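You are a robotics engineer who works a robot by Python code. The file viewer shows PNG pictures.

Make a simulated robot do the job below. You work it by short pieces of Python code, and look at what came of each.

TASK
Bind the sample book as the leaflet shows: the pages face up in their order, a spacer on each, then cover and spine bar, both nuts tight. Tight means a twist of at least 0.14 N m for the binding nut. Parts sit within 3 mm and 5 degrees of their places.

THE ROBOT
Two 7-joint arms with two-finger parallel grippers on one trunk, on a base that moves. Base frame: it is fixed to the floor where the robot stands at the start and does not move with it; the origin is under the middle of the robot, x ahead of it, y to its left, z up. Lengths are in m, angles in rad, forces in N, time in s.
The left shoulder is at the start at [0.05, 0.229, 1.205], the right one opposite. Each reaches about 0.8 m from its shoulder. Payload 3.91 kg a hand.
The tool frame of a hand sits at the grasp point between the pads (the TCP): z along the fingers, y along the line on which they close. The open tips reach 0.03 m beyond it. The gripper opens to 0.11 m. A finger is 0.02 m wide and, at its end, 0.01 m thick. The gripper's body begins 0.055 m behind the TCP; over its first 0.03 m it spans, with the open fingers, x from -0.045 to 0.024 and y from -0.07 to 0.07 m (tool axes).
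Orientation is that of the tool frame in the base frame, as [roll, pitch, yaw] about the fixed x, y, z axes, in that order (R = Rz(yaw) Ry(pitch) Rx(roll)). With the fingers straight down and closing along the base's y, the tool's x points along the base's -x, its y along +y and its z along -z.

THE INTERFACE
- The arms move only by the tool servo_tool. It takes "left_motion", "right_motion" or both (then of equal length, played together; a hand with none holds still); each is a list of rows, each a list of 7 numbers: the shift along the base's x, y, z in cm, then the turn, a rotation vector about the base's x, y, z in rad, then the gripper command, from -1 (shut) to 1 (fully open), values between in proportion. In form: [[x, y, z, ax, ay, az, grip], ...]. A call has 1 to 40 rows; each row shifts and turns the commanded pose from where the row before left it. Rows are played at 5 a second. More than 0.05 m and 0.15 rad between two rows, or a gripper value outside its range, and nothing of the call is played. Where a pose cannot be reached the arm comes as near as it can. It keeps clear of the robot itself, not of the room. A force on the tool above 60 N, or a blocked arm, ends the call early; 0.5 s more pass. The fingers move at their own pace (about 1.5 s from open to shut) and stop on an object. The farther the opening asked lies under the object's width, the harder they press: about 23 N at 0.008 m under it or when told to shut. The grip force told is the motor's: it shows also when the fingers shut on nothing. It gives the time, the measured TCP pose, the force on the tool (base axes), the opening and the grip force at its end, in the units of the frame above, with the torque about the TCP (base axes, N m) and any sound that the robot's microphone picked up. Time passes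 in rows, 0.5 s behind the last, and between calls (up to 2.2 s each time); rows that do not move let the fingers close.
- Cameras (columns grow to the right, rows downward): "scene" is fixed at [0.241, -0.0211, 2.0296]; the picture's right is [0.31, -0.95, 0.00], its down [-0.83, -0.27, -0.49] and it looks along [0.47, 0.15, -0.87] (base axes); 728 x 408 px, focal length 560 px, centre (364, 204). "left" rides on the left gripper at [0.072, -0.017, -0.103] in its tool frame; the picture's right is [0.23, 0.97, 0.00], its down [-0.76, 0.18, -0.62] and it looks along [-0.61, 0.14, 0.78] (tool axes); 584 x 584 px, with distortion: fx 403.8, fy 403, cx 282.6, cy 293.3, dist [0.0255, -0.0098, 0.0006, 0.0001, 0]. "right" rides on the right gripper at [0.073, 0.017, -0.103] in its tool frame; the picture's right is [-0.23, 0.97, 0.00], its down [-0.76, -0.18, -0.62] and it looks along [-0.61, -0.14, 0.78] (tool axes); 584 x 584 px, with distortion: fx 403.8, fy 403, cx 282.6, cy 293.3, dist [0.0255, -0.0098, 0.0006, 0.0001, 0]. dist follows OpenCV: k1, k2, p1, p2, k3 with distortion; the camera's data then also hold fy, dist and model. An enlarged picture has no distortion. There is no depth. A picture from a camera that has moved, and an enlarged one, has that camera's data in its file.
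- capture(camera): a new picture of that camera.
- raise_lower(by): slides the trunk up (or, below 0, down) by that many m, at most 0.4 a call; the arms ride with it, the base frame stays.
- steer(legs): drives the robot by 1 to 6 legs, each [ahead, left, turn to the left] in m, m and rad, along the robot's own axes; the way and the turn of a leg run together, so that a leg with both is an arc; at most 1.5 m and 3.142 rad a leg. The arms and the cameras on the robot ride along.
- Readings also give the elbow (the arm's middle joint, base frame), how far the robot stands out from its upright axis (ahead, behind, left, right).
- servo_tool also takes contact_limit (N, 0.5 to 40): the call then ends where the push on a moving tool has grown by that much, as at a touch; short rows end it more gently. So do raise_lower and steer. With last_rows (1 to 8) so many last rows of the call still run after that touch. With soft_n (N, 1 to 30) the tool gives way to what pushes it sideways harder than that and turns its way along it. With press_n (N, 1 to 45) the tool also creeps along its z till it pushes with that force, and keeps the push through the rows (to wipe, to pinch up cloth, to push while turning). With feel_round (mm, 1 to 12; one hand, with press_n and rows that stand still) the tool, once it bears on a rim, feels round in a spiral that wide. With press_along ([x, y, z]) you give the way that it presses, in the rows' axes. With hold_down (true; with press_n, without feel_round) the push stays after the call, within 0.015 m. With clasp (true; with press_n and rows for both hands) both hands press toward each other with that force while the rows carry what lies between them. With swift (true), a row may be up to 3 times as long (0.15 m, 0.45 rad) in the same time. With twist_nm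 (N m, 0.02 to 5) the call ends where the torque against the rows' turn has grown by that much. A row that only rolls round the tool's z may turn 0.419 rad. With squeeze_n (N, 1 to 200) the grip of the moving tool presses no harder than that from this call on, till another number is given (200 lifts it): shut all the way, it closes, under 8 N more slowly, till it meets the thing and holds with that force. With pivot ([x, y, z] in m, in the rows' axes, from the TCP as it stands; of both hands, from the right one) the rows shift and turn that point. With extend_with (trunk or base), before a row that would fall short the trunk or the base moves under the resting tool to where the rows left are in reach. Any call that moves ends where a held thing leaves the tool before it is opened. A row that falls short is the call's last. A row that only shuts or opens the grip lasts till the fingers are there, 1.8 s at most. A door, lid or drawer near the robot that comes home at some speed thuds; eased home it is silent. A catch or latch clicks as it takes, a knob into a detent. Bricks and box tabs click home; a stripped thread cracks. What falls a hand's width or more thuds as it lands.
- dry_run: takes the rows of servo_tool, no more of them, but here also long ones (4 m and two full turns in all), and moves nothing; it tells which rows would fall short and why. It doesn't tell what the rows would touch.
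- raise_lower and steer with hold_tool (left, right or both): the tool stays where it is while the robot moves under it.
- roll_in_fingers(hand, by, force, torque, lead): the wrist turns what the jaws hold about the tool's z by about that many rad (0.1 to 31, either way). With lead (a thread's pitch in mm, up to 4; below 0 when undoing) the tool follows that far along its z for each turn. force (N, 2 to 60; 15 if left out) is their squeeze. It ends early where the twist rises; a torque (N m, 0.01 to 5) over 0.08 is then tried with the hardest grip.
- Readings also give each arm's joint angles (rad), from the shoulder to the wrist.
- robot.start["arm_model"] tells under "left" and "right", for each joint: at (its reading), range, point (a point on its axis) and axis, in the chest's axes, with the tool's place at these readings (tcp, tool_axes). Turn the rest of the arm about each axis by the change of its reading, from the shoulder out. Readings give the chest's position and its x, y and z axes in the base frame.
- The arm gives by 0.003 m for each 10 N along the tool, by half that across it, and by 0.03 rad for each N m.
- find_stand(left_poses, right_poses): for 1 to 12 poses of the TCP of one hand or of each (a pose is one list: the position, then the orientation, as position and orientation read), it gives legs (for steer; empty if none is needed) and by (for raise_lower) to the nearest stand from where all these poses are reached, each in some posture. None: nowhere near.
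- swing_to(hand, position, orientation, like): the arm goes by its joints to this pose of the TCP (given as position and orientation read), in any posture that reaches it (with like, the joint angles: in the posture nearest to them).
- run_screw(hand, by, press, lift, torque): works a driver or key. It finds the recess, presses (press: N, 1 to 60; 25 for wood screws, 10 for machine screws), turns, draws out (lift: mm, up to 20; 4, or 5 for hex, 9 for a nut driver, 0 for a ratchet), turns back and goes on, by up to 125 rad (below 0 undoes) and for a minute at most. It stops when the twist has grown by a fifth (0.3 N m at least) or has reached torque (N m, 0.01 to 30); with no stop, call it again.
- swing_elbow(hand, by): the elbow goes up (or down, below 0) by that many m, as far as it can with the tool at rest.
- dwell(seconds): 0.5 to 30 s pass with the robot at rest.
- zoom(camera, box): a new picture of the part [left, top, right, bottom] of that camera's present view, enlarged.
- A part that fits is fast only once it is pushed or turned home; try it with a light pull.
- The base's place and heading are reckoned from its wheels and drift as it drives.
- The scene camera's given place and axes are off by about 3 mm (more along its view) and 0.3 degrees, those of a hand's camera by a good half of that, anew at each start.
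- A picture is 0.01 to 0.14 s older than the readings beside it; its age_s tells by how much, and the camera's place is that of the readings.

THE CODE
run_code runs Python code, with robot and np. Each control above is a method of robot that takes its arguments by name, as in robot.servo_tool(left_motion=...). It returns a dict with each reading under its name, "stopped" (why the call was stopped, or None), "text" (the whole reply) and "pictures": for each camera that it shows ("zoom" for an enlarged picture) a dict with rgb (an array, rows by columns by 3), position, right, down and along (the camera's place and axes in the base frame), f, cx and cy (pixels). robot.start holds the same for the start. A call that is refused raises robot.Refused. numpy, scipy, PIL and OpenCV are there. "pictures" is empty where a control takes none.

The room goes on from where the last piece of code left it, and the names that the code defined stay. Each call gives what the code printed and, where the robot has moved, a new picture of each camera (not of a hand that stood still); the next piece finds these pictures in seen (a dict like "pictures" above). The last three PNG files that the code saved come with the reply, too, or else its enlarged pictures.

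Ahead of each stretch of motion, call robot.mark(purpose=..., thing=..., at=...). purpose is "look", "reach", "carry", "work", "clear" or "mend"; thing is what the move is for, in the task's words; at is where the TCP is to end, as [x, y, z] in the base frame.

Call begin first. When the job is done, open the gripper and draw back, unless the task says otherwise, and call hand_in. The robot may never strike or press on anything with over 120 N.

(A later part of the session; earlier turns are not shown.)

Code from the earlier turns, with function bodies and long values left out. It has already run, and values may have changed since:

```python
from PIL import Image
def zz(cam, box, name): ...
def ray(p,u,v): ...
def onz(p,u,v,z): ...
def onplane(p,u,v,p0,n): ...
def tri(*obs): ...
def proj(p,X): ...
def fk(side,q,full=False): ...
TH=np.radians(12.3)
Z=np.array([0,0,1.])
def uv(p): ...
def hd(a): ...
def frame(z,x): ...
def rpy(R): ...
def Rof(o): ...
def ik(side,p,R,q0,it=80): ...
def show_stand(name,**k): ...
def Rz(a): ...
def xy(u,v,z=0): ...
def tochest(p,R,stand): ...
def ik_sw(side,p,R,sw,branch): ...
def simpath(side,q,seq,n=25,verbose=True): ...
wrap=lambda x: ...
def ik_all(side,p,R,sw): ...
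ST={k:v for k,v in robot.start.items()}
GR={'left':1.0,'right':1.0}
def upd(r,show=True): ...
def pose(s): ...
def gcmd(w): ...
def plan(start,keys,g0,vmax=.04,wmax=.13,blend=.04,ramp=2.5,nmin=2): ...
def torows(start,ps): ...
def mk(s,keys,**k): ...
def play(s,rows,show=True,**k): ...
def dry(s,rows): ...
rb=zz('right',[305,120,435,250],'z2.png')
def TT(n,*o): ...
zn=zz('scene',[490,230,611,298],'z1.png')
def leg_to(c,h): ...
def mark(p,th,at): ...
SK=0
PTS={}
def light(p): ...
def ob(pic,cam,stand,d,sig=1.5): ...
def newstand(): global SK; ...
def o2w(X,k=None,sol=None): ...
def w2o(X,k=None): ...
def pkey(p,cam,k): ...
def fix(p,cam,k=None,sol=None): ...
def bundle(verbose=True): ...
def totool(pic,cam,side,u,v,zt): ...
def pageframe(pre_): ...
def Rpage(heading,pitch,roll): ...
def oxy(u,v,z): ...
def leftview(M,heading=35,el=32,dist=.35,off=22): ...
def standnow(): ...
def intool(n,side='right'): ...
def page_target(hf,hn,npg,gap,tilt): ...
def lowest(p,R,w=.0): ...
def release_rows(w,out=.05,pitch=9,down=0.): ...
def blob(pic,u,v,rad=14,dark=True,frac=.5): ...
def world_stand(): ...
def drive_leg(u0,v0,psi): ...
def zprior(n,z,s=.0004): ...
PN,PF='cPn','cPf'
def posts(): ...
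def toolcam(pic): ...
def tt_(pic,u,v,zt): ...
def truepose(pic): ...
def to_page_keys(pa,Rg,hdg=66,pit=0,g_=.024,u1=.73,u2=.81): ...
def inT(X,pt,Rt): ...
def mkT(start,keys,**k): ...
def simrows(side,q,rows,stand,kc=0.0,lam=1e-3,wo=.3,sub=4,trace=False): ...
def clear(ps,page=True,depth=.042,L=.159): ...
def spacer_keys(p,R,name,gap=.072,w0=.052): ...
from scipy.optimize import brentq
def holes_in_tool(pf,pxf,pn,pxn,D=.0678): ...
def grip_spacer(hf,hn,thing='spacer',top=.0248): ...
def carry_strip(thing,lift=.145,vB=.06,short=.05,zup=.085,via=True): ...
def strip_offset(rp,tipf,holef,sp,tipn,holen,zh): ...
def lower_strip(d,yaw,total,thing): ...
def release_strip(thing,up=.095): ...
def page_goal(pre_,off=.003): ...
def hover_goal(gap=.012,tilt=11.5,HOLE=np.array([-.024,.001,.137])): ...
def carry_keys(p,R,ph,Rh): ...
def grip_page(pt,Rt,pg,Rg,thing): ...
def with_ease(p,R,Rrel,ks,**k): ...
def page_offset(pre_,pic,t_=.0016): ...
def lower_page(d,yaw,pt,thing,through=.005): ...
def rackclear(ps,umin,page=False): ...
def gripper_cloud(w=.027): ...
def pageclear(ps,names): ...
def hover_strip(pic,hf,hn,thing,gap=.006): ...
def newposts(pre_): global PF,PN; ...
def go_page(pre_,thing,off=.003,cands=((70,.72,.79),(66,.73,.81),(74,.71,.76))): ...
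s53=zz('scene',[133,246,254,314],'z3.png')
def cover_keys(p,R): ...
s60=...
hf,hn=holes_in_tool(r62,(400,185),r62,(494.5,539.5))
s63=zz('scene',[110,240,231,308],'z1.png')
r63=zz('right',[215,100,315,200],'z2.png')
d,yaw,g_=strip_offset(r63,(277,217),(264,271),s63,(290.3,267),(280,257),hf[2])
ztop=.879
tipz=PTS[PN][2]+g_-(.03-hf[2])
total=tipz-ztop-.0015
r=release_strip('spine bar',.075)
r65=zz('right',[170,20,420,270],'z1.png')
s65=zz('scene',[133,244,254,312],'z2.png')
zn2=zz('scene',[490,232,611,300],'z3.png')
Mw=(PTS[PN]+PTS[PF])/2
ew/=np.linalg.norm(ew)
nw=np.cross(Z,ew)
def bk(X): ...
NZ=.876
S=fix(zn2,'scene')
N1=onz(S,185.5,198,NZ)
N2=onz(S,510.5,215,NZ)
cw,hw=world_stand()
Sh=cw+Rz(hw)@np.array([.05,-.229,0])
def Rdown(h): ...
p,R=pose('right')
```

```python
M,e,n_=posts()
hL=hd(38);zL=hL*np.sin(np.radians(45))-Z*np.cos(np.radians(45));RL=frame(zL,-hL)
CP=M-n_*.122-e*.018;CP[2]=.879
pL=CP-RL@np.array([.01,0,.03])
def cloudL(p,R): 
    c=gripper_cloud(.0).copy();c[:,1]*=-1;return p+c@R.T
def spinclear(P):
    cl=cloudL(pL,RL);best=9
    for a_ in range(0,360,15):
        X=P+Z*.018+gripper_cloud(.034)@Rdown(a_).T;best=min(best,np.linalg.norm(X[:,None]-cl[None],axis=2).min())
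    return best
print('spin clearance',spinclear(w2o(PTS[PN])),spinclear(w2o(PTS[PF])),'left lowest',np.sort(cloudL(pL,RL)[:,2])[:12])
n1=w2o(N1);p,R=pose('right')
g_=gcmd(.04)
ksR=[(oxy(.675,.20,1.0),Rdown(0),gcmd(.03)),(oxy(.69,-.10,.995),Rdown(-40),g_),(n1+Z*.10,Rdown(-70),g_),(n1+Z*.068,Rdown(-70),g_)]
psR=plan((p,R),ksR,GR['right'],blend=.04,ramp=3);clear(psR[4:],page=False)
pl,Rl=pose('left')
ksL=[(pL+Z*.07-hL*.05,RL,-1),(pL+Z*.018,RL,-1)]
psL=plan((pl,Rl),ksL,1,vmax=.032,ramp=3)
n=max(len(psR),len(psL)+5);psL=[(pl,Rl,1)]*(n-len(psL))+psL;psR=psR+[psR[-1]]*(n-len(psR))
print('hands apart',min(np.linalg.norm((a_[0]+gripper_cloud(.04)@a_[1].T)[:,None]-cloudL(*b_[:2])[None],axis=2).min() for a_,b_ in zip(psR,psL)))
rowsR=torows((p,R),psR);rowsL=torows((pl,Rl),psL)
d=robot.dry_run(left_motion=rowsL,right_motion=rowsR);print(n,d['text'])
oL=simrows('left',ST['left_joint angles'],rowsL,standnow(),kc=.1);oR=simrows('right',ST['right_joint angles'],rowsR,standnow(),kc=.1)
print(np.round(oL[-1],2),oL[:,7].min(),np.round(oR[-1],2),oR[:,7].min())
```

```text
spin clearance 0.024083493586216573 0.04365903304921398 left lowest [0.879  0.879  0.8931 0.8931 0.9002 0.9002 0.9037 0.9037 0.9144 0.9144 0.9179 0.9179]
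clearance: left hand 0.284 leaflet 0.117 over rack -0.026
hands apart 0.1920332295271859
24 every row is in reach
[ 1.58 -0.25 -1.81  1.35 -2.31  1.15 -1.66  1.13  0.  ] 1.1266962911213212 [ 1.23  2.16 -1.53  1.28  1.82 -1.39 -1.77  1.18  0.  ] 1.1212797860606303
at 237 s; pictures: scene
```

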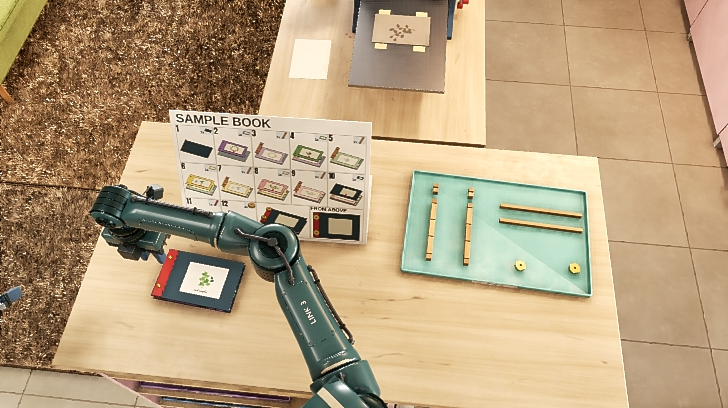

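```python
hL=hd(43);zL=hL*np.sin(np.radians(47))-Z*np.cos(np.radians(47));RL=frame(zL,-hL)
CP=M-n_*.126-e*.018;CP[2]=.879;pL=CP-RL@np.array([.01,0,.03])
print('spin clearance',spinclear(w2o(PTS[PN])),spinclear(w2o(PTS[PF])))
psL=plan((pl,Rl),[(pL+Z*.07-hL*.05,RL,-1),(pL+Z*.018,RL,-1)],1,vmax=.032,ramp=3);psL=[(pl,Rl,1)]*(n-len(psL))+psL
rowsL=torows((pl,Rl),psL)
d=robot.dry_run(left_motion=rowsL,right_motion=rowsR);print(len(rowsL),len(rowsR),d['text'])
if 'every row' in d['text']:
    mark('reach','first nut',n1+Z*.02)
    r=upd(robot.servo_tool(left_motion=rowsL,right_motion=rowsR));GR['left']=-1;GR['right']=rowsR[-1][6]
    r66=zz('right',[220,100,350,230],'z1.png')
    s66=zz('scene',[120,235,280,340],'z2.png')
    print(proj(fix(r66,'right'),[N1]))
```

```text
spin clearance 0.029910162971072327 0.052495954679197494
24 24 every row is in reach
t 242.1 stopped: None | base [0.1387, 0.0983, 1.045] chest z 1.1253
  left [0.5651, 0.4039, 0.9249] [-3.138, 0.823, -2.39] F [0.1, -0.3, 0.6] M [-0.02, 0.02, 0.0] w 0.0 g 17.3 q [1.388, -0.267, -1.618, 1.337, -2.552, 1.354, -1.717] el [0.2007, 0.4539, 1.0691]
  right [0.8175, -0.2164, 0.9435] [3.139, 0.003, -1.216] F [-0.1, 0.3, -0.1] M [0.0, 0.0, 0.01] w 0.0398 g 0.0 q [1.583, 2.161, -1.543, 1.279, 1.555, -1.607, -1.761] el [0.5184, -0.2443, 1.1228]
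  > left joints allow a turn about the tool's z of: [1.571, -4.887]
  > right joints allow a turn about the tool's z of: [4.712, -1.222]
z1.png (584, 584, 3) {'position': array([ 0.8265, -0.29  ,  1.0461]), 'right': array([-0.9922, -0.1245,  0.0015]), 'down': array([-0.0962,  0.7747,  0.6249]), 'along': array([-0.079 ,  0.6199, -0.7806]), 'f': 1816.7, 'cx': 281.1, 'cy': 868.0, 'age_s': 0.088}
z2.png (408, 728, 3) {'position': array([ 0.241 , -0.0211,  2.0296]), 'right': array([ 0.3087, -0.9512,  0.    ]), 'down': array([-0.8279, -0.2687, -0.4923]), 'along': array([ 0.4683,  0.152 , -0.8704]), 'f': 2177.9, 'cx': 1001.3, 'cy': -120.5, 'age_s': 0.077}
[[275.1315 418.8125]]
at 242 s; pictures: scene, right, left, z1.png, z2.png
```

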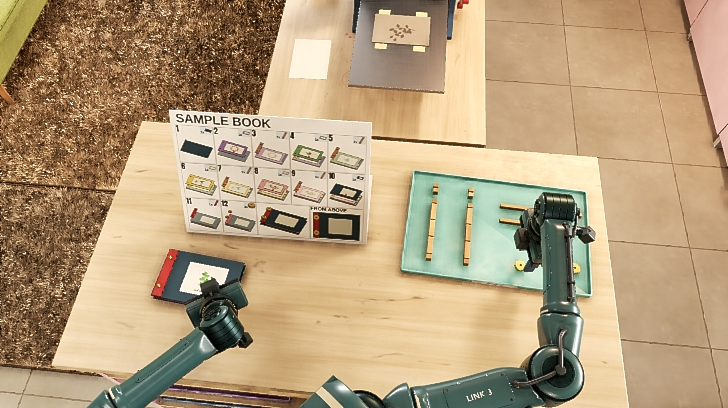

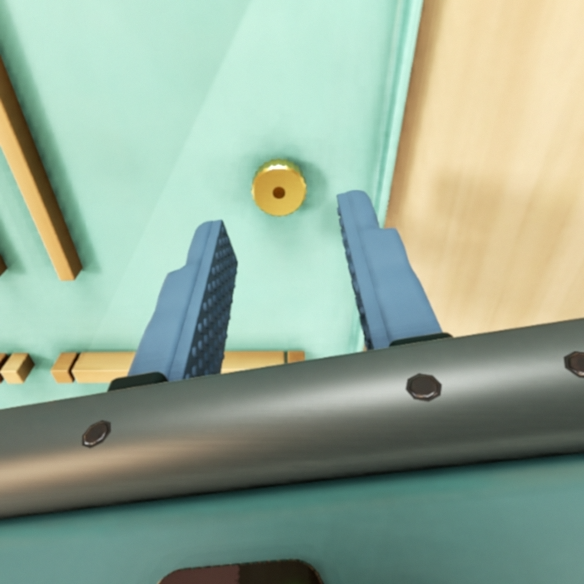

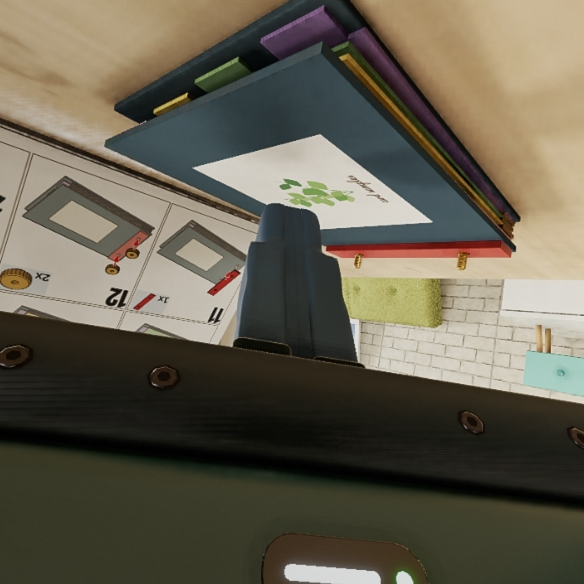

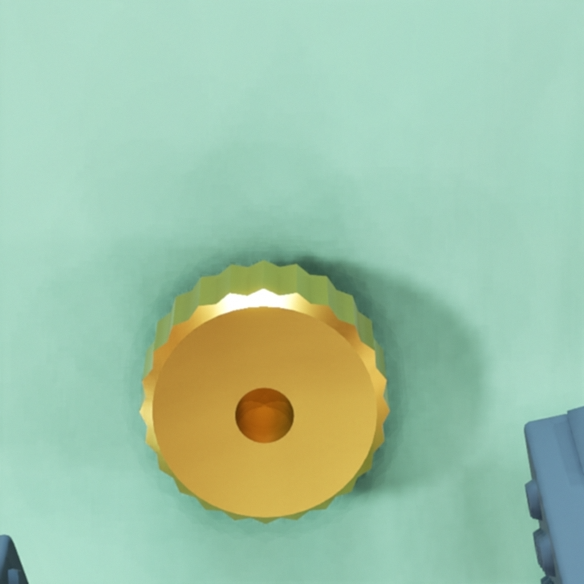

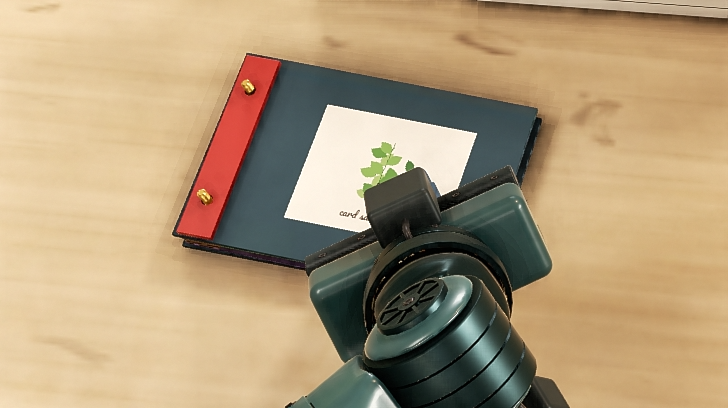

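```python
ob(zn2,'scene',0,{'v1':(185.5,198),'v2':(510.5,215)},.8);ob(r66,'right',SK,{'v1':(264.5,415)})
zprior('v2',.876,.002)
sd=bundle(False)
pt,Rt=truepose(r66);c=inT(PTS['v1'],pt,Rt);print(PTS['v1'],c*1000,sd['v1']*1000,pt-pose('right')[0])
for zt in (c[2]-.002,c[2],c[2]+.002):
    a1,a2=tt_(r66,140,412,zt+.001),tt_(r66,388,405,zt+.001);cc=tt_(r66,264.5,415,zt);Rn=np.linalg.norm(a1-a2)/2
    f_=lambda z,px:np.linalg.norm((tt_(r66,*px,z)-cc)[:2])-Rn
    print('z',zt,'dia',2*Rn*1000,'centre',cc*1000,'knurl top/bottom',(brentq(f_,zt-.005,zt+.02,args=((263,289),))-zt)*1000,(brentq(f_,zt-.005,zt+.02,args=((263,261),))-zt)*1000)
print('from side view',tri((fix(rb,'right',0),349,307),(fix(zn,'scene'),510,221)))
Image.fromarray(rb['rgb'][270:380,295:405]).resize((770,770),Image.BICUBIC).save('z1.png')
print(proj(fix(rb,'right',0),[PTS['n2']-Z*z for z in (0,.005,.01,.013)]))
l66=zz('left',[340,215,520,315],'z2.png')
```

```text
rms 0.39223452149792515
('s', 10) [-7.86 -3.35 31.16] +- [0.73 1.43 1.73]
[ 0.8205 -0.1955  0.8751] [-1.3516 -2.3816 67.9519] [0.958  0.5944 1.3136] [-0.0003  0.0006 -0.0004]
z 0.06595188668774783 dia 24.290788698895938 centre [-0.4754 -2.1605 65.9519] knurl top/bottom 0.9806769200793874 8.305940951785661
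z 0.06795188668774783 dia 24.58108047318602 centre [-1.353  -2.3846 67.9519] knurl top/bottom 0.9947786122589675 8.408212432137546
z 0.06995188668774784 dia 24.871372247476103 centre [-2.2306 -2.6086 69.9519] knurl top/bottom 1.008880304605414 8.510483912726006
from side view (array([ 0.8504, -0.3098,  0.879 ]), [0.07, 0.07])
[[349.2001 306.8422]
 [350.1918 318.5566]
 [351.1752 330.1729]
 [351.7612 337.0961]]
z2.png (584, 584, 3) {'position': array([0.4845, 0.3068, 0.9434]), 'right': array([-0.7772,  0.6066, -0.1674]), 'down': array([-0.0748,  0.1751,  0.9817]), 'along': array([ 0.6248,  0.7755, -0.0907]), 'f': 1323.1, 'cx': -188.1, 'cy': 384.8, 'age_s': 0.064}
at 242 s; pictures: z1.png, z2.png
```

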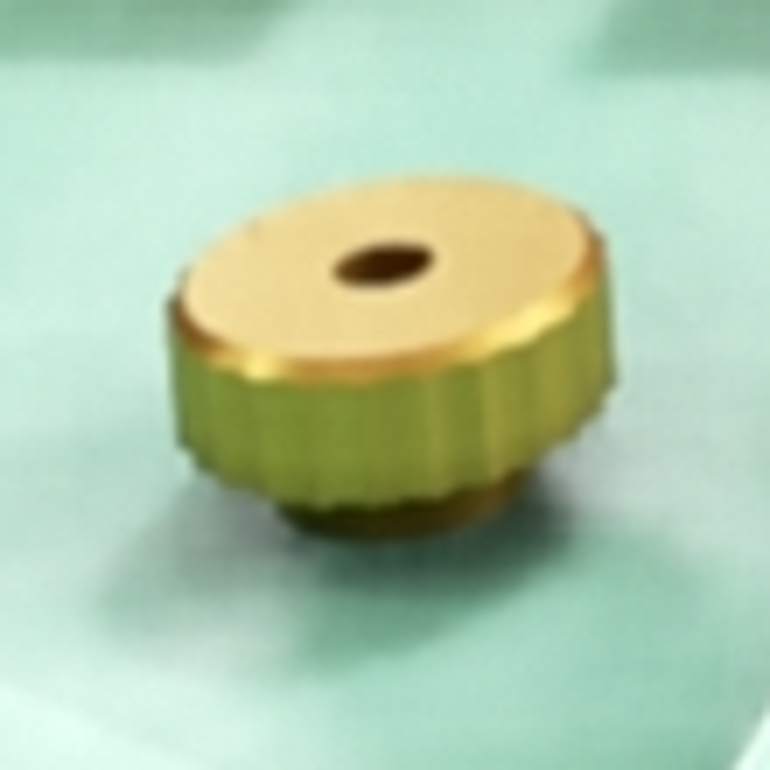

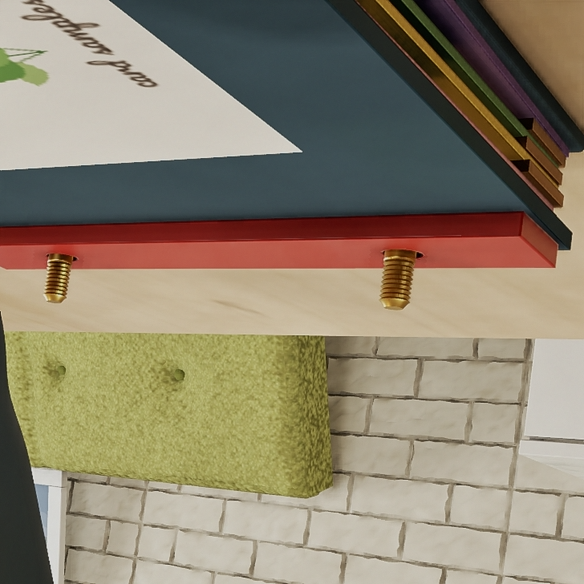

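```python
def grip_nut(c,thing):
    p,R=pose('right');Rs=frame(-Z,R[:,0]);tg=p+R@c+Z*.0213
    mark('reach',thing,tg)
    rows=mk('right',[(np.r_[tg[:2],p[2]-.02],Rs,gcmd(.036)),(tg,Rs,gcmd(.033))],vmax=.014,blend=.01)+[[0,0,0,0,0,0,-1]]
    return play('right',rows)
r=grip_nut(tt_(r66,264.5,415,.067),'first nut')
r67=zz('right',[225,170,345,290],'z1.png')
```

```text
t 244.1 stopped: None | base [0.1387, 0.0983, 1.045] chest z 1.1253
  left [0.5648, 0.4042, 0.9249] [-3.138, 0.823, -2.39] F [1.6, 0.1, -0.1] M [0.03, 0.01, -0.01] w 0.0 g 17.0 q [1.388, -0.265, -1.618, 1.339, -2.552, 1.356, -1.717] el [0.2007, 0.4539, 1.0691]
  right [0.8195, -0.2144, 0.8977] [-3.138, 0.003, -1.223] F [-0.8, -0.5, 1.2] M [0.0, 0.01, 0.05] w 0.0226 g 23.3 q [1.634, 2.155, -1.698, 1.274, 1.562, -1.485, -1.752] el [0.5197, -0.2432, 1.1134]
  > right joints allow a turn about the tool's z of: [4.712, -1.222]
z1.png (584, 584, 3) {'position': array([ 0.8285, -0.2876,  1.0005]), 'right': array([-0.9928, -0.1196, -0.0009]), 'down': array([-0.0939,  0.775 ,  0.6249]), 'along': array([-0.074 ,  0.6206, -0.7807]), 'f': 1964.5, 'cx': 280.2, 'cy': 600.0, 'age_s': 0.073}
at 244 s; pictures: scene, right, z1.png
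```

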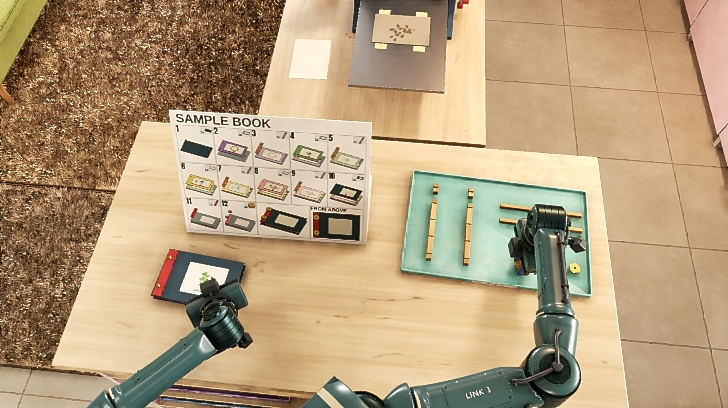

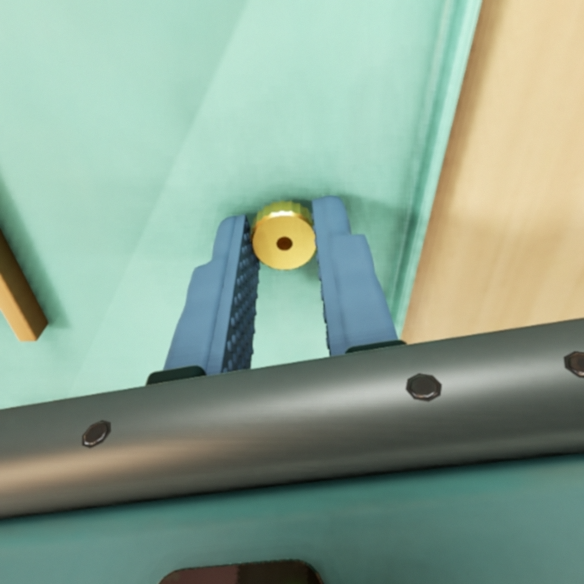

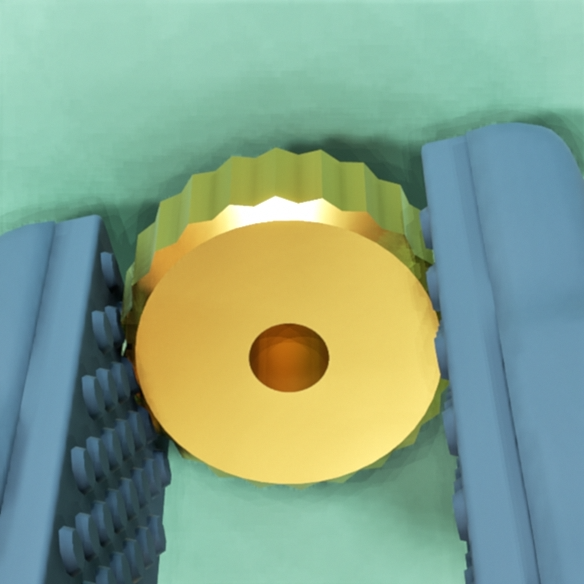

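```python
for zt in (.019,.0205,.0215,.023):
    print(zt,tt_(r67,289,357,zt)*1000,np.linalg.norm(tt_(r67,135,355,zt)-tt_(r67,440,350,zt))*1000,np.linalg.norm(tt_(r66,152,414,zt+.0458)-tt_(r66,377,410,zt+.0458))*1000)
def carry_nut(post,nutc,thing,yaw0,gap=.006):
    p,R=pose('right');P=w2o(PTS[post]);Rp_=Rdown(-20);tg=P+Z*gap-Rp_@(nutc+[0,0,.014])
    ks=[(p+Z*.085,R,-1),(oxy(.70,-.10,1.0),Rdown(-48),-1),(oxy(.70,.22,1.0),Rdown(-20),-1),(tg+Z*.05,Rp_,-1),(tg,Rp_,-1)]
    ps=plan((p,R),ks,-1,ramp=3,blend=.035);clear(ps,page=False);cl=cloudL(*pose('left'))
    dm=min(np.linalg.norm((a_[0]+gripper_cloud(.023)@a_[1].T)[:,None]-cl[None],axis=2).min() for a_ in ps);print('hands apart',dm)
    rows=torows((p,R),ps);d=dry('right',rows)
    o=simrows('right',ST['right_joint angles'],rows,standnow(),kc=.1);print(np.round(o[-1],2),o[:,7].min(),o[:,8].max())
    if 'every row' in d['text'] and dm>.025:
        mark('carry',thing,tg);return play('right',rows)
nutc=tt_(r67,289,357,.0215)
r=carry_nut(PF,nutc,'first nut',-70)
if r:
    l68=zz('left',[310,225,410,325],'z1.png')
    r68=zz('right',[200,90,400,290],'z2.png')
    s68=zz('scene',[120,225,241,293],'z3.png')
```

```text
0.019 [ 1.644   0.6152 19.    ] 21.501085213588187 21.774970448525977
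0.0205 [ 0.7536  0.416  20.5   ] 21.77119388442455 21.972682180034358
0.0215 [ 0.16    0.2832 21.5   ] 21.95126633164879 22.10449000103994
0.023 [-0.7304  0.0839 23.    ] 22.221375002485154 22.302201732548326
clearance: left hand 0.039 leaflet 0.075 over rack -0.021
hands apart 0.044544363385610346
27 rows: every row is in reach
[ 1.37  0.27 -1.03  0.8   1.08 -1.77 -1.32  1.07  0.  ] 1.0747576717563527 3.005006199947571e-11
t 250.0 stopped: None | base [0.1387, 0.0983, 1.045] chest z 1.1358
  left [0.5648, 0.4041, 0.925] [-3.138, 0.823, -2.39] F [0.0, -0.3, 0.1] M [0.0, 0.0, 0.01] w 0.0 g 17.4 q [1.377, -0.267, -1.639, 1.33, -2.559, 1.339, -1.703] el [0.2022, 0.4505, 1.0751]
  right [0.6173, 0.5427, 0.9336] [-3.139, -0.006, -0.347] F [0.6, 0.0, -1.3] M [0.0, 0.02, -0.03] w 0.0225 g 23.5 q [1.492, 0.323, -1.414, 0.81, 1.419, -1.613, -1.269] el [0.5838, 0.2445, 1.1159]
  > right joints allow a turn about the tool's z of: [4.189, -1.745]
z1.png (584, 584, 3) {'position': array([0.4842, 0.307 , 0.9435]), 'right': array([-0.7772,  0.6066, -0.1677]), 'down': array([-0.075 ,  0.1753,  0.9817]), 'along': array([ 0.6248,  0.7755, -0.0907]), 'f': 2354.1, 'cx': -158.4, 'cy': 398.6, 'age_s': 0.067}
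z2.png (584, 584, 3) {'position': array([0.6792, 0.5026, 1.0356]), 'right': array([-0.5462, -0.8377, -0.0032]), 'down': array([-0.6598,  0.4277,  0.6178]), 'along': array([-0.5161,  0.3394, -0.7863]), 'f': 1181.0, 'cx': 241.3, 'cy': 593.2, 'age_s': 0.091}
z3.png (408, 728, 3) {'position': array([ 0.241 , -0.0211,  2.0296]), 'right': array([ 0.3087, -0.9512,  0.    ]), 'down': array([-0.8279, -0.2687, -0.4923]), 'along': array([ 0.4683,  0.152 , -0.8704]), 'f': 3362.9, 'cx': 1465.0, 'cy': -126.0, 'age_s': 0.08}
at 250 s; pictures: scene, right, z1.png, z2.png, z3.png
```

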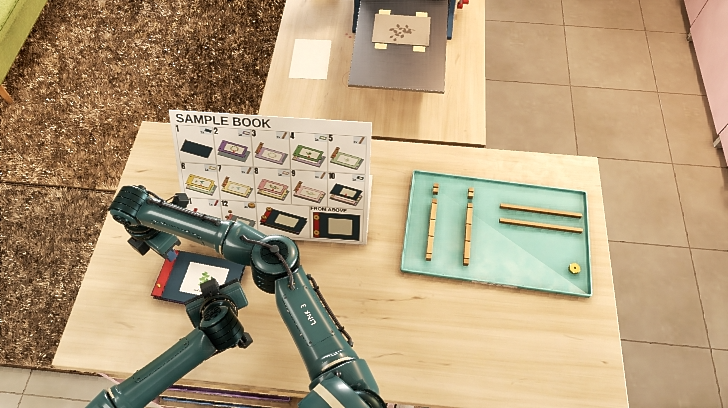

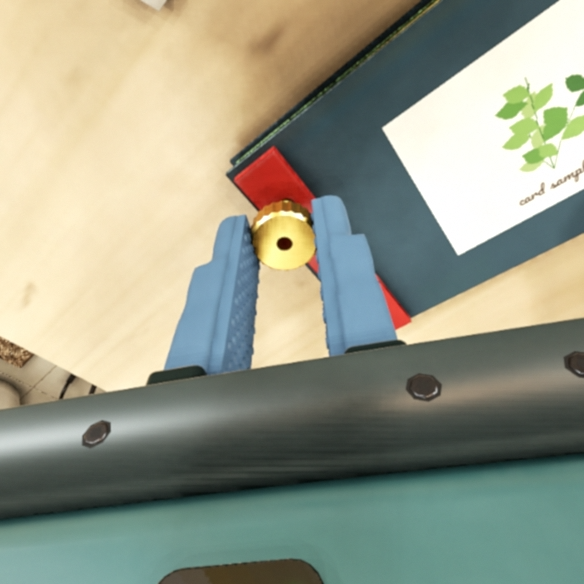

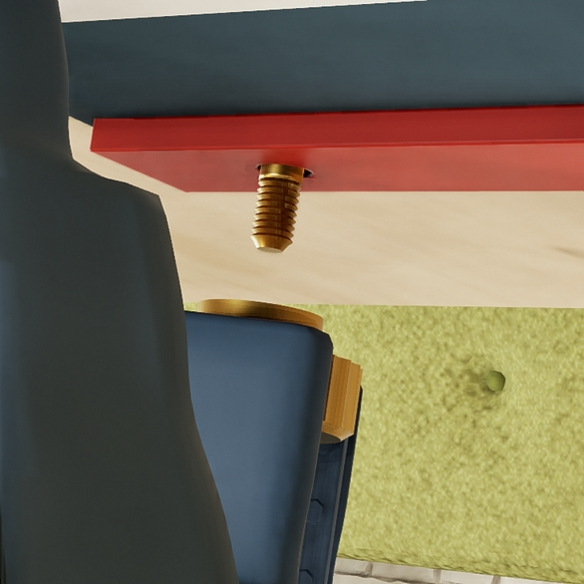

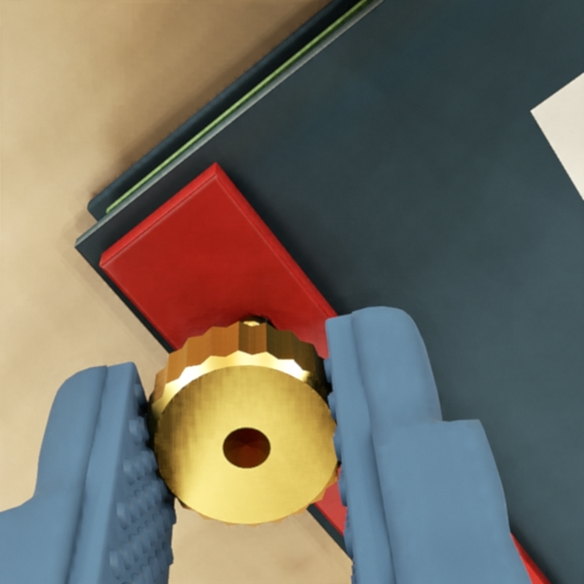

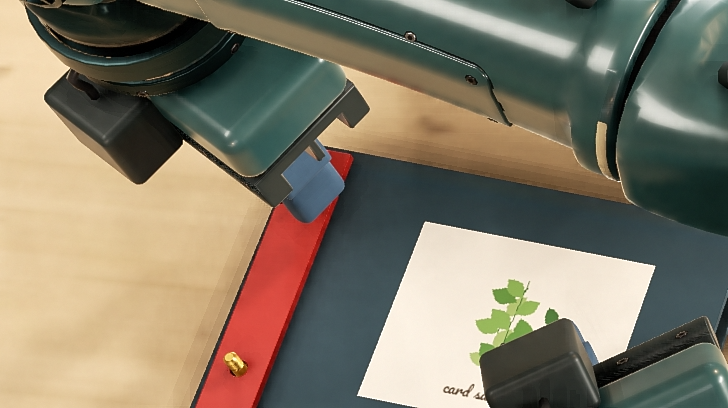

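```python
ob(s60,'scene',0,{'nlTL':(347,104)},.8);ob(r65,'right',SK,{'nlTL':(457,97)})
ob(r68,'right',SK,{'nTL':(75,245),'nlTL':(530,110)});ob(seen['right'],'right',SK,{'nlBL':(458,254.5)},.7)
ob(l66,'left',SK,{'iPf':(55,300.5),'iPn':(395,306),'nlBL':(303,152),'nBL':(571,249)})
ob(l68,'left',SK,{'iPf':(271,249)})
sd=bundle(False)
pt,Rt=truepose(r68);print(pt-pose('right')[0],'up',Rt.T@Z)
Lc=fix(l68,'left')
best=None
for zt in (.0205,.0215,.0225,.0235):
    c=tt_(r68,246.5,447.5,zt);X=o2w(pt+Rt@(c+[0,0,.013]));print(zt,c*1000,'post-nut',(w2o(PTS[PF])-w2o(X))*1000,'in left',proj(Lc,[X,o2w(pt+Rt@c)]).round(1).tolist())
print('post in tool',inT(PTS[PF],pt,Rt)*1000)
pl,Rl=pose('left');tipz=(pl+Rl@np.array([.01,0,.03]))[2];print('left tip above cover',tipz-.879)
mark('work','sample book (hold it down)',pl-Z*(tipz-.879))
rows=[[0,0,-x,0,0,0,-1] for x in (.4,.5,.45,.3,.2,.15,.1,.1,.1)]
r=play('left',rows,contact_limit=3)
```

```text
rms 0.39200696125223516
('s', 10) [-7.85 -4.36 31.96] +- [0.67 1.24 1.65]
[ 0.0001  0.001  -0.0012] up [ 0.0072 -0.0023 -1.    ]
0.0205 [ 0.5632  0.374  20.5   ] post-nut [ 0.4155 -0.8345 -6.6744] in left [[268.7, 307.1], [252.3, 418.3]]
0.0215 [-0.031   0.2409 21.5   ] post-nut [ 0.9208 -1.1623 -5.6704] in left [[275.3, 299.3], [258.9, 410.5]]
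0.0225 [-0.6251  0.1078 22.5   ] post-nut [ 1.4261 -1.4902 -4.6665] in left [[281.8, 291.6], [265.5, 402.7]]
0.0235 [-1.2193 -0.0252 23.5   ] post-nut [ 1.9314 -1.818  -3.6625] in left [[288.4, 283.9], [272.1, 394.9]]
post in tool [ 1.1909  1.0313 40.1776]
left tip above cover 0.018267498563557583
t 251.9 stopped: stopped in row 7 (left hand): the force on the tool changed by as much as was asked; the commanded pose now lies on the row's line, as far along as the tool got | base [0.1387, 0.0983, 1.045] chest z 1.1358
  left [0.5655, 0.4041, 0.9073] [-3.138, 0.823, -2.39] F [0.0, -0.4, 0.2] M [-0.01, -0.01, 0.01] w 0.0 g 16.3 q [1.351, -0.272, -1.672, 1.309, -2.583, 1.312, -1.682] el [0.2, 0.4485, 1.0686]
  right [0.6173, 0.5427, 0.9333] [-3.139, -0.006, -0.349] F [0.5, -0.3, -0.7] M [0.01, 0.01, -0.02] w 0.0225 g 22.5 q [1.491, 0.323, -1.414, 0.81, 1.419, -1.613, -1.269] el [0.5838, 0.2445, 1.1159]
  > left joints allow a turn about the tool's z of: [1.571, -4.887]
  > stopped in row 7 (left hand): the force on the tool changed by as much as was asked; the commanded pose now lies on the row's line, as far along as the tool got
at 252 s; pictures: scene, left
```

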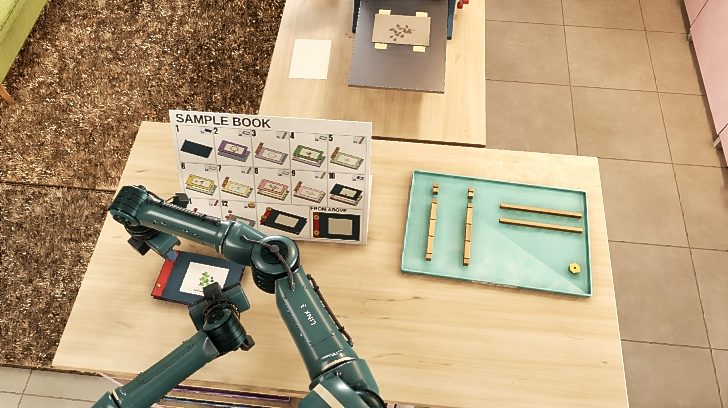

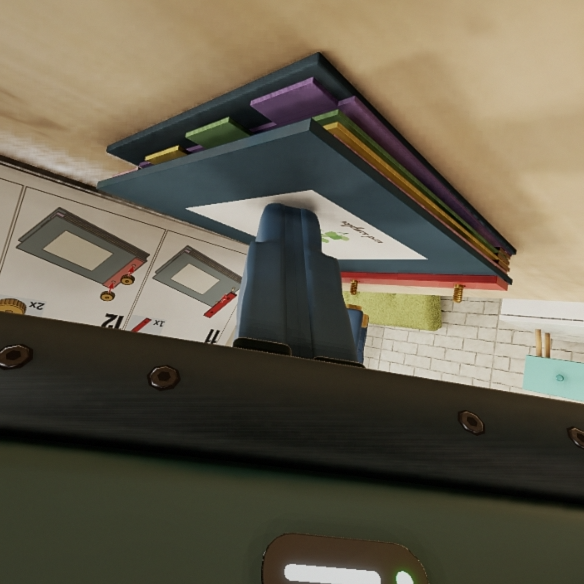

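```python
p,R=pose('left')
print(p,R)
mark('work','cover (hold the book down)',p)
r=play('left',[[0,0,0,0,0,0,-1]]*5,press_n=12,press_along=[0,0,-1],hold_down=True)
print(r['text'])
pl=zz('left',[310,240,410,340],'a.png')
pr=zz('right',[205,150,365,310],'b.png')
```

```text
[0.5655 0.4041 0.9073] [[-0.4968 -0.6809  0.5381]
 [-0.4643  0.7324  0.498 ]
 [-0.7332 -0.0024 -0.68  ]]
t 253.2 stopped: None | base [0.1387, 0.0983, 1.045] chest z 1.1351
  left [0.5658, 0.4026, 0.907] [-3.136, 0.833, -2.392] F [-0.2, 0.2, 12.8] M [0.13, -0.14, -0.01] w 0.0 g 17.9 q [1.347, -0.274, -1.679, 1.312, -2.599, 1.307, -1.672] el [0.1979, 0.4499, 1.0709]
  right [0.6169, 0.5423, 0.9336] [-3.138, -0.006, -0.349] F [0.1, 0.6, -0.5] M [0.0, -0.02, 0.0] w 0.0225 g 22.8 q [1.491, 0.323, -1.414, 0.81, 1.419, -1.613, -1.269] el [0.5838, 0.2445, 1.1159]
  > left joints allow a turn about the tool's z of: [1.571, -4.887]
time: 253.2
left_position: [0.5658, 0.4026, 0.907]
left_orientation: [-3.136, 0.833, -2.392]
left_wrist_force: [-0.2, 0.2, 12.8]
left_mean force: [-0.04, 0.01, 10.36]
left_still pressing with: 12
left_moment: [0.13, -0.14, -0.01]
left_gripper_width: 0.0
left_grip_force: 17.9
left_joint angles: [1.347, -0.274, -1.679, 1.312, -2.599, 1.307, -1.672]
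left_elbow: [0.1979, 0.4499, 1.0709]
right_position: [0.6169, 0.5423, 0.9336]
right_orientation: [-3.138, -0.006, -0.349]
right_wrist_force: [0.1, 0.6, -0.5]
right_mean force: [-0.04, -0.09, -0.32]
right_moment: [0.0, -0.02, 0.0]
right_gripper_width: 0.0225
right_grip_force: 22.8
right_joint angles: [1.491, 0.323, -1.414, 0.81, 1.419, -1.613, -1.269]
right_elbow: [0.5838, 0.2445, 1.1159]
left joints allow a turn about the tool's z of: [1.571, -4.887]
trunk travel left (down, up): [-0.355, 0.148]
robot x, y, heading: [0.1387, 0.0983, 1.045]
stands out: [0.684, 0.295, 0.295, 0.373]
chest position: [0.1397, 0.0943, 1.1351]
chest axes: [[0.5007, 0.8656, 0.0009], [-0.8656, 0.5007, -0.0003], [-0.0007, -0.0006, 1.0]]
a.png (584, 584, 3) {'position': array([0.4853, 0.304 , 0.9222]), 'right': array([-0.7743,  0.6091, -0.1718]), 'down': array([-0.0858,  0.1679,  0.982 ]), 'along': array([ 0.6271,  0.775 , -0.0778]), 'f': 2354.1, 'cx': -158.4, 'cy': 311.2, 'age_s': 0.091}
b.png (584, 584, 3) {'position': array([0.6787, 0.5021, 1.0356]), 'right': array([-0.5464, -0.8375, -0.0039]), 'down': array([-0.6599,  0.4276,  0.6178]), 'along': array([-0.5157,  0.3401, -0.7863]), 'f': 1474.4, 'cx': 283.3, 'cy': 522.9, 'age_s': 0.083}
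at 253 s; pictures: scene, a.png, b.png
```

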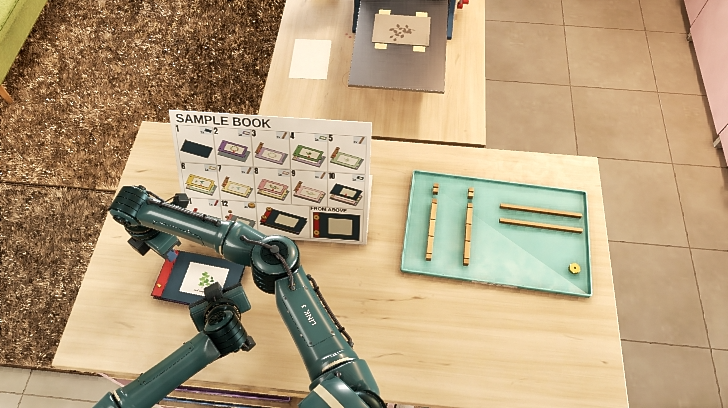

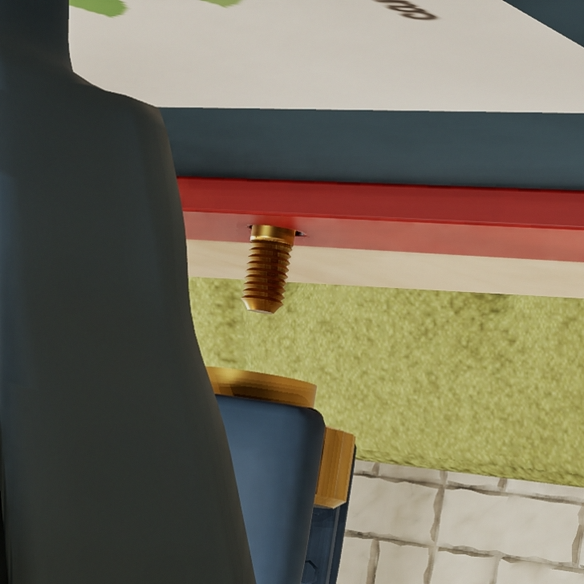

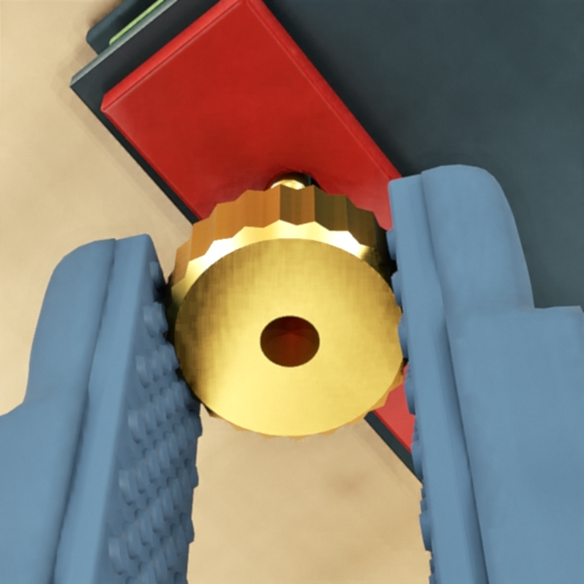

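```python
nutc=tt_(pr,290,341.5,.0205);print(nutc)
tc=toolcam(pr)
for dz in (0,.014,.020,.029):
    print(dz,proj(tc,nutc+[0,0,dz]))
pr2=zz('right',[265,180,305,220],'b.png')
for dz in (0,.014,.020,.029):
    print(dz,proj(toolcam(pr2),nutc+[0,0,dz]))
```

```text
[0.0005 0.0004 0.0205]
0 [[290.  341.5]]
0.014 [[289.4636 270.1242]]
0.02 [[289.2568 242.6032]]
0.029 [[288.9689 204.2933]]
b.png (584, 584, 3) {'position': array([0.6787, 0.5021, 1.0356]), 'right': array([-0.5464, -0.8375, -0.0039]), 'down': array([-0.6599,  0.4276,  0.6178]), 'along': array([-0.5157,  0.3401, -0.7863]), 'f': 5909.8, 'cx': 256.8, 'cy': 1658.6, 'age_s': 0.083}
0 [[283.6554 931.499 ]]
0.014 [[281.5056 645.4052]]
0.02 [[280.6766 535.0933]]
0.029 [[279.5227 381.5369]]
at 253 s; pictures: b.png
```

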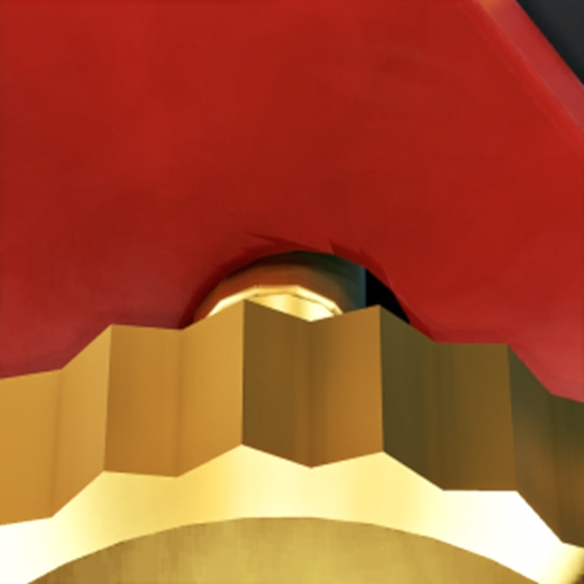

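```python
p,R=pose('right')
mark('carry','first nut',p-Z*.007)
rows=[[0,0,-.2,0,0,0,-1]]*2+[[0,0,-.1,0,0,0,-1]]*7
r=play('right',rows,contact_limit=4)
pl=zz('left',[310,240,410,340],'a.png')
pr=zz('right',[205,150,365,310],'b.png')
```

```text
t 255.8 stopped: None | base [0.1387, 0.0983, 1.045] chest z 1.1351
  left [0.5657, 0.4028, 0.907] [-3.136, 0.833, -2.392] F [0.2, -0.1, 12.0] M [0.1, -0.16, -0.01] w 0.0 g 17.1 q [1.347, -0.272, -1.679, 1.312, -2.597, 1.307, -1.674] el [0.1979, 0.4499, 1.0709]
  right [0.6182, 0.5424, 0.9229] [-3.139, -0.006, -0.349] F [0.1, -1.5, 0.3] M [-0.02, 0.01, -0.03] w 0.0225 g 22.7 q [1.473, 0.318, -1.415, 0.799, 1.412, -1.595, -1.274] el [0.5793, 0.2425, 1.1076]
  > right joints allow a turn about the tool's z of: [4.363, -1.745]
a.png (584, 584, 3) {'position': array([0.4852, 0.3042, 0.9223]), 'right': array([-0.7743,  0.609 , -0.172 ]), 'down': array([-0.0855,  0.1686,  0.9819]), 'along': array([ 0.6271,  0.7749, -0.0785]), 'f': 2354.1, 'cx': -158.4, 'cy': 311.2, 'age_s': 0.076}
b.png (584, 584, 3) {'position': array([0.6786, 0.501 , 1.0265]), 'right': array([-0.5466, -0.8374, -0.0016]), 'down': array([-0.6583,  0.4285,  0.6189]), 'along': array([-0.5176,  0.3393, -0.7855]), 'f': 1474.4, 'cx': 283.3, 'cy': 522.9, 'age_s': 0.067}
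at 256 s; pictures: scene, right, a.png, b.png
```

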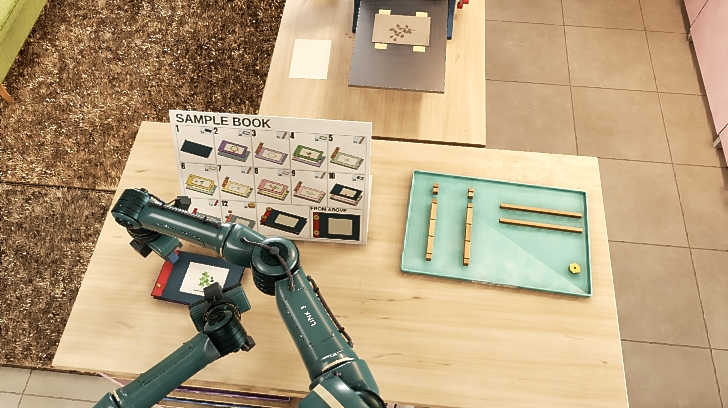

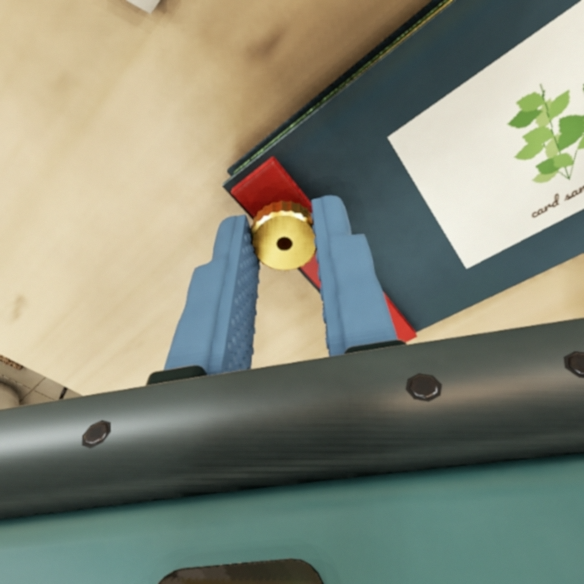

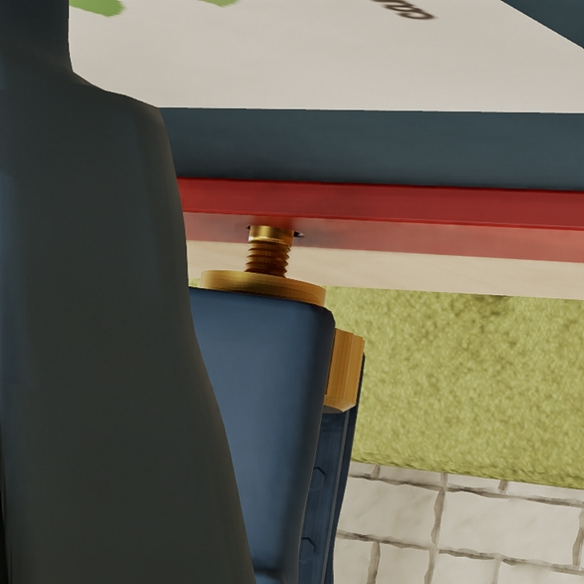

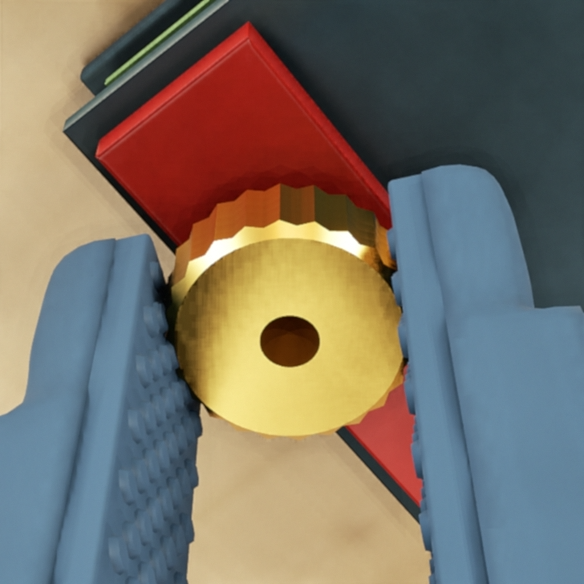

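```python
p,R=pose('right')
mark('carry','first nut',p-Z*.003)
rows=[[0,0,-.07,0,0,0,-1]]*9
r=play('right',rows,contact_limit=4)
pl=zz('left',[310,240,410,340],'a.png')
pr=zz('right',[205,150,365,310],'b.png')
```

```text
t 257.1 stopped: stopped in row 4 (right hand): the force on the tool changed by as much as was asked; the commanded pose now lies on the row's line, as far along as the tool got | base [0.1387, 0.0983, 1.045] chest z 1.1351
  left [0.5656, 0.4029, 0.907] [-3.137, 0.831, -2.389] F [0.1, 0.2, 12.1] M [0.11, -0.1, 0.01] w 0.0 g 17.5 q [1.347, -0.272, -1.679, 1.312, -2.597, 1.307, -1.674] el [0.1979, 0.4499, 1.0709]
  right [0.6172, 0.5428, 0.9221] [-3.139, -0.004, -0.349] F [-1.4, -0.2, 0.8] M [-0.02, 0.05, 0.01] w 0.0225 g 22.8 q [1.47, 0.318, -1.414, 0.799, 1.41, -1.593, -1.276] el [0.5793, 0.2425, 1.1076]
  > right joints allow a turn about the tool's z of: [4.363, -1.745]
  > stopped in row 4 (right hand): the force on the tool changed by as much as was asked; the commanded pose now lies on the row's line, as far along as the tool got
a.png (584, 584, 3) {'position': array([0.4851, 0.3043, 0.9223]), 'right': array([-0.7744,  0.6089, -0.172 ]), 'down': array([-0.0855,  0.1685,  0.9819]), 'along': array([ 0.627 ,  0.775 , -0.0784]), 'f': 2354.1, 'cx': -158.4, 'cy': 311.2, 'age_s': 0.096}
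b.png (584, 584, 3) {'position': array([0.6812, 0.5014, 1.0248]), 'right': array([-0.5467, -0.8374, -0.0017]), 'down': array([-0.6576,  0.4281,  0.6199]), 'along': array([-0.5184,  0.34  , -0.7847]), 'f': 1474.4, 'cx': 283.3, 'cy': 522.9, 'age_s': 0.088}
at 257 s; pictures: scene, a.png, b.png
```

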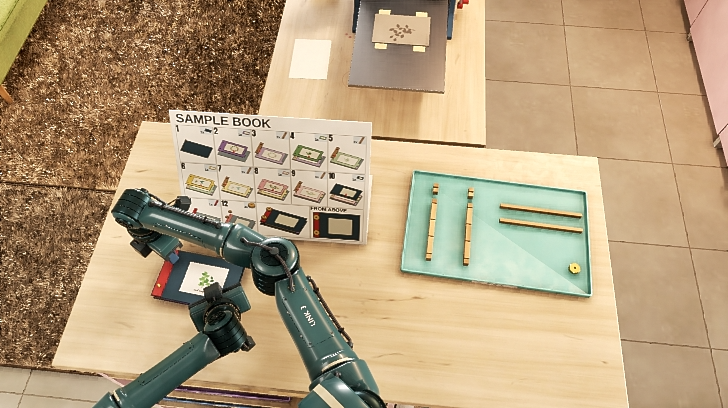

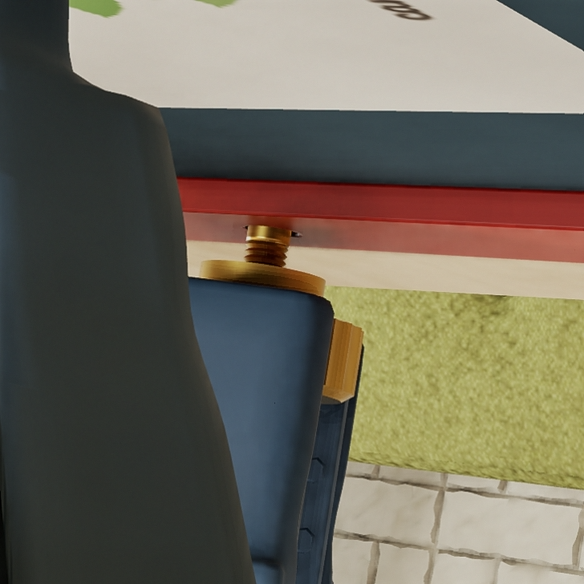

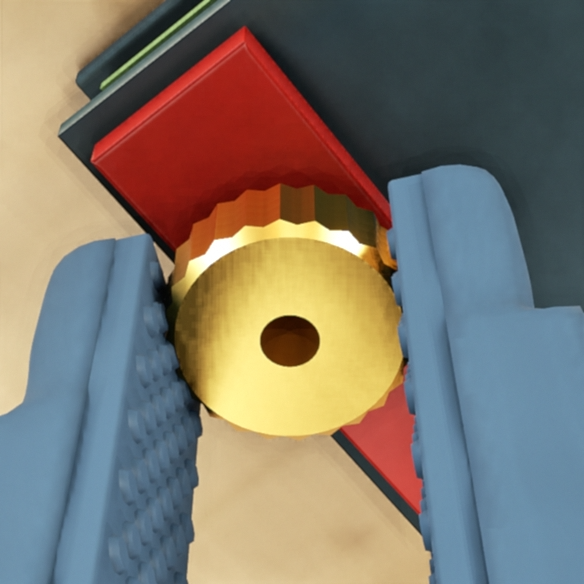

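```python
p,R=pose('right')
for a in np.arange(-1.6,3.2,.6):
    Ra=R@Rz(a)
    print(round(a,1),end=' ')
    clear([(p,Ra,-1)],page=False)
```

```text
-1.6 clearance: left hand 0.086 leaflet 0.063 over rack 9.000
-1.0 clearance: left hand 0.093 leaflet 0.063 over rack 9.000
-0.4 clearance: left hand 0.083 leaflet 0.062 over rack 9.000
0.2 clearance: left hand 0.082 leaflet 0.067 over rack 9.000
0.8 clearance: left hand 0.083 leaflet 0.063 over rack 9.000
1.4 clearance: left hand 0.084 leaflet 0.064 over rack 9.000
2.0 clearance: left hand 0.094 leaflet 0.064 over rack 9.000
2.6 clearance: left hand 0.085 leaflet 0.072 over rack 9.000
3.2 clearance: left hand 0.082 leaflet 0.070 over rack 9.000
at 257 s; pictures: none, as the robot has not moved
```

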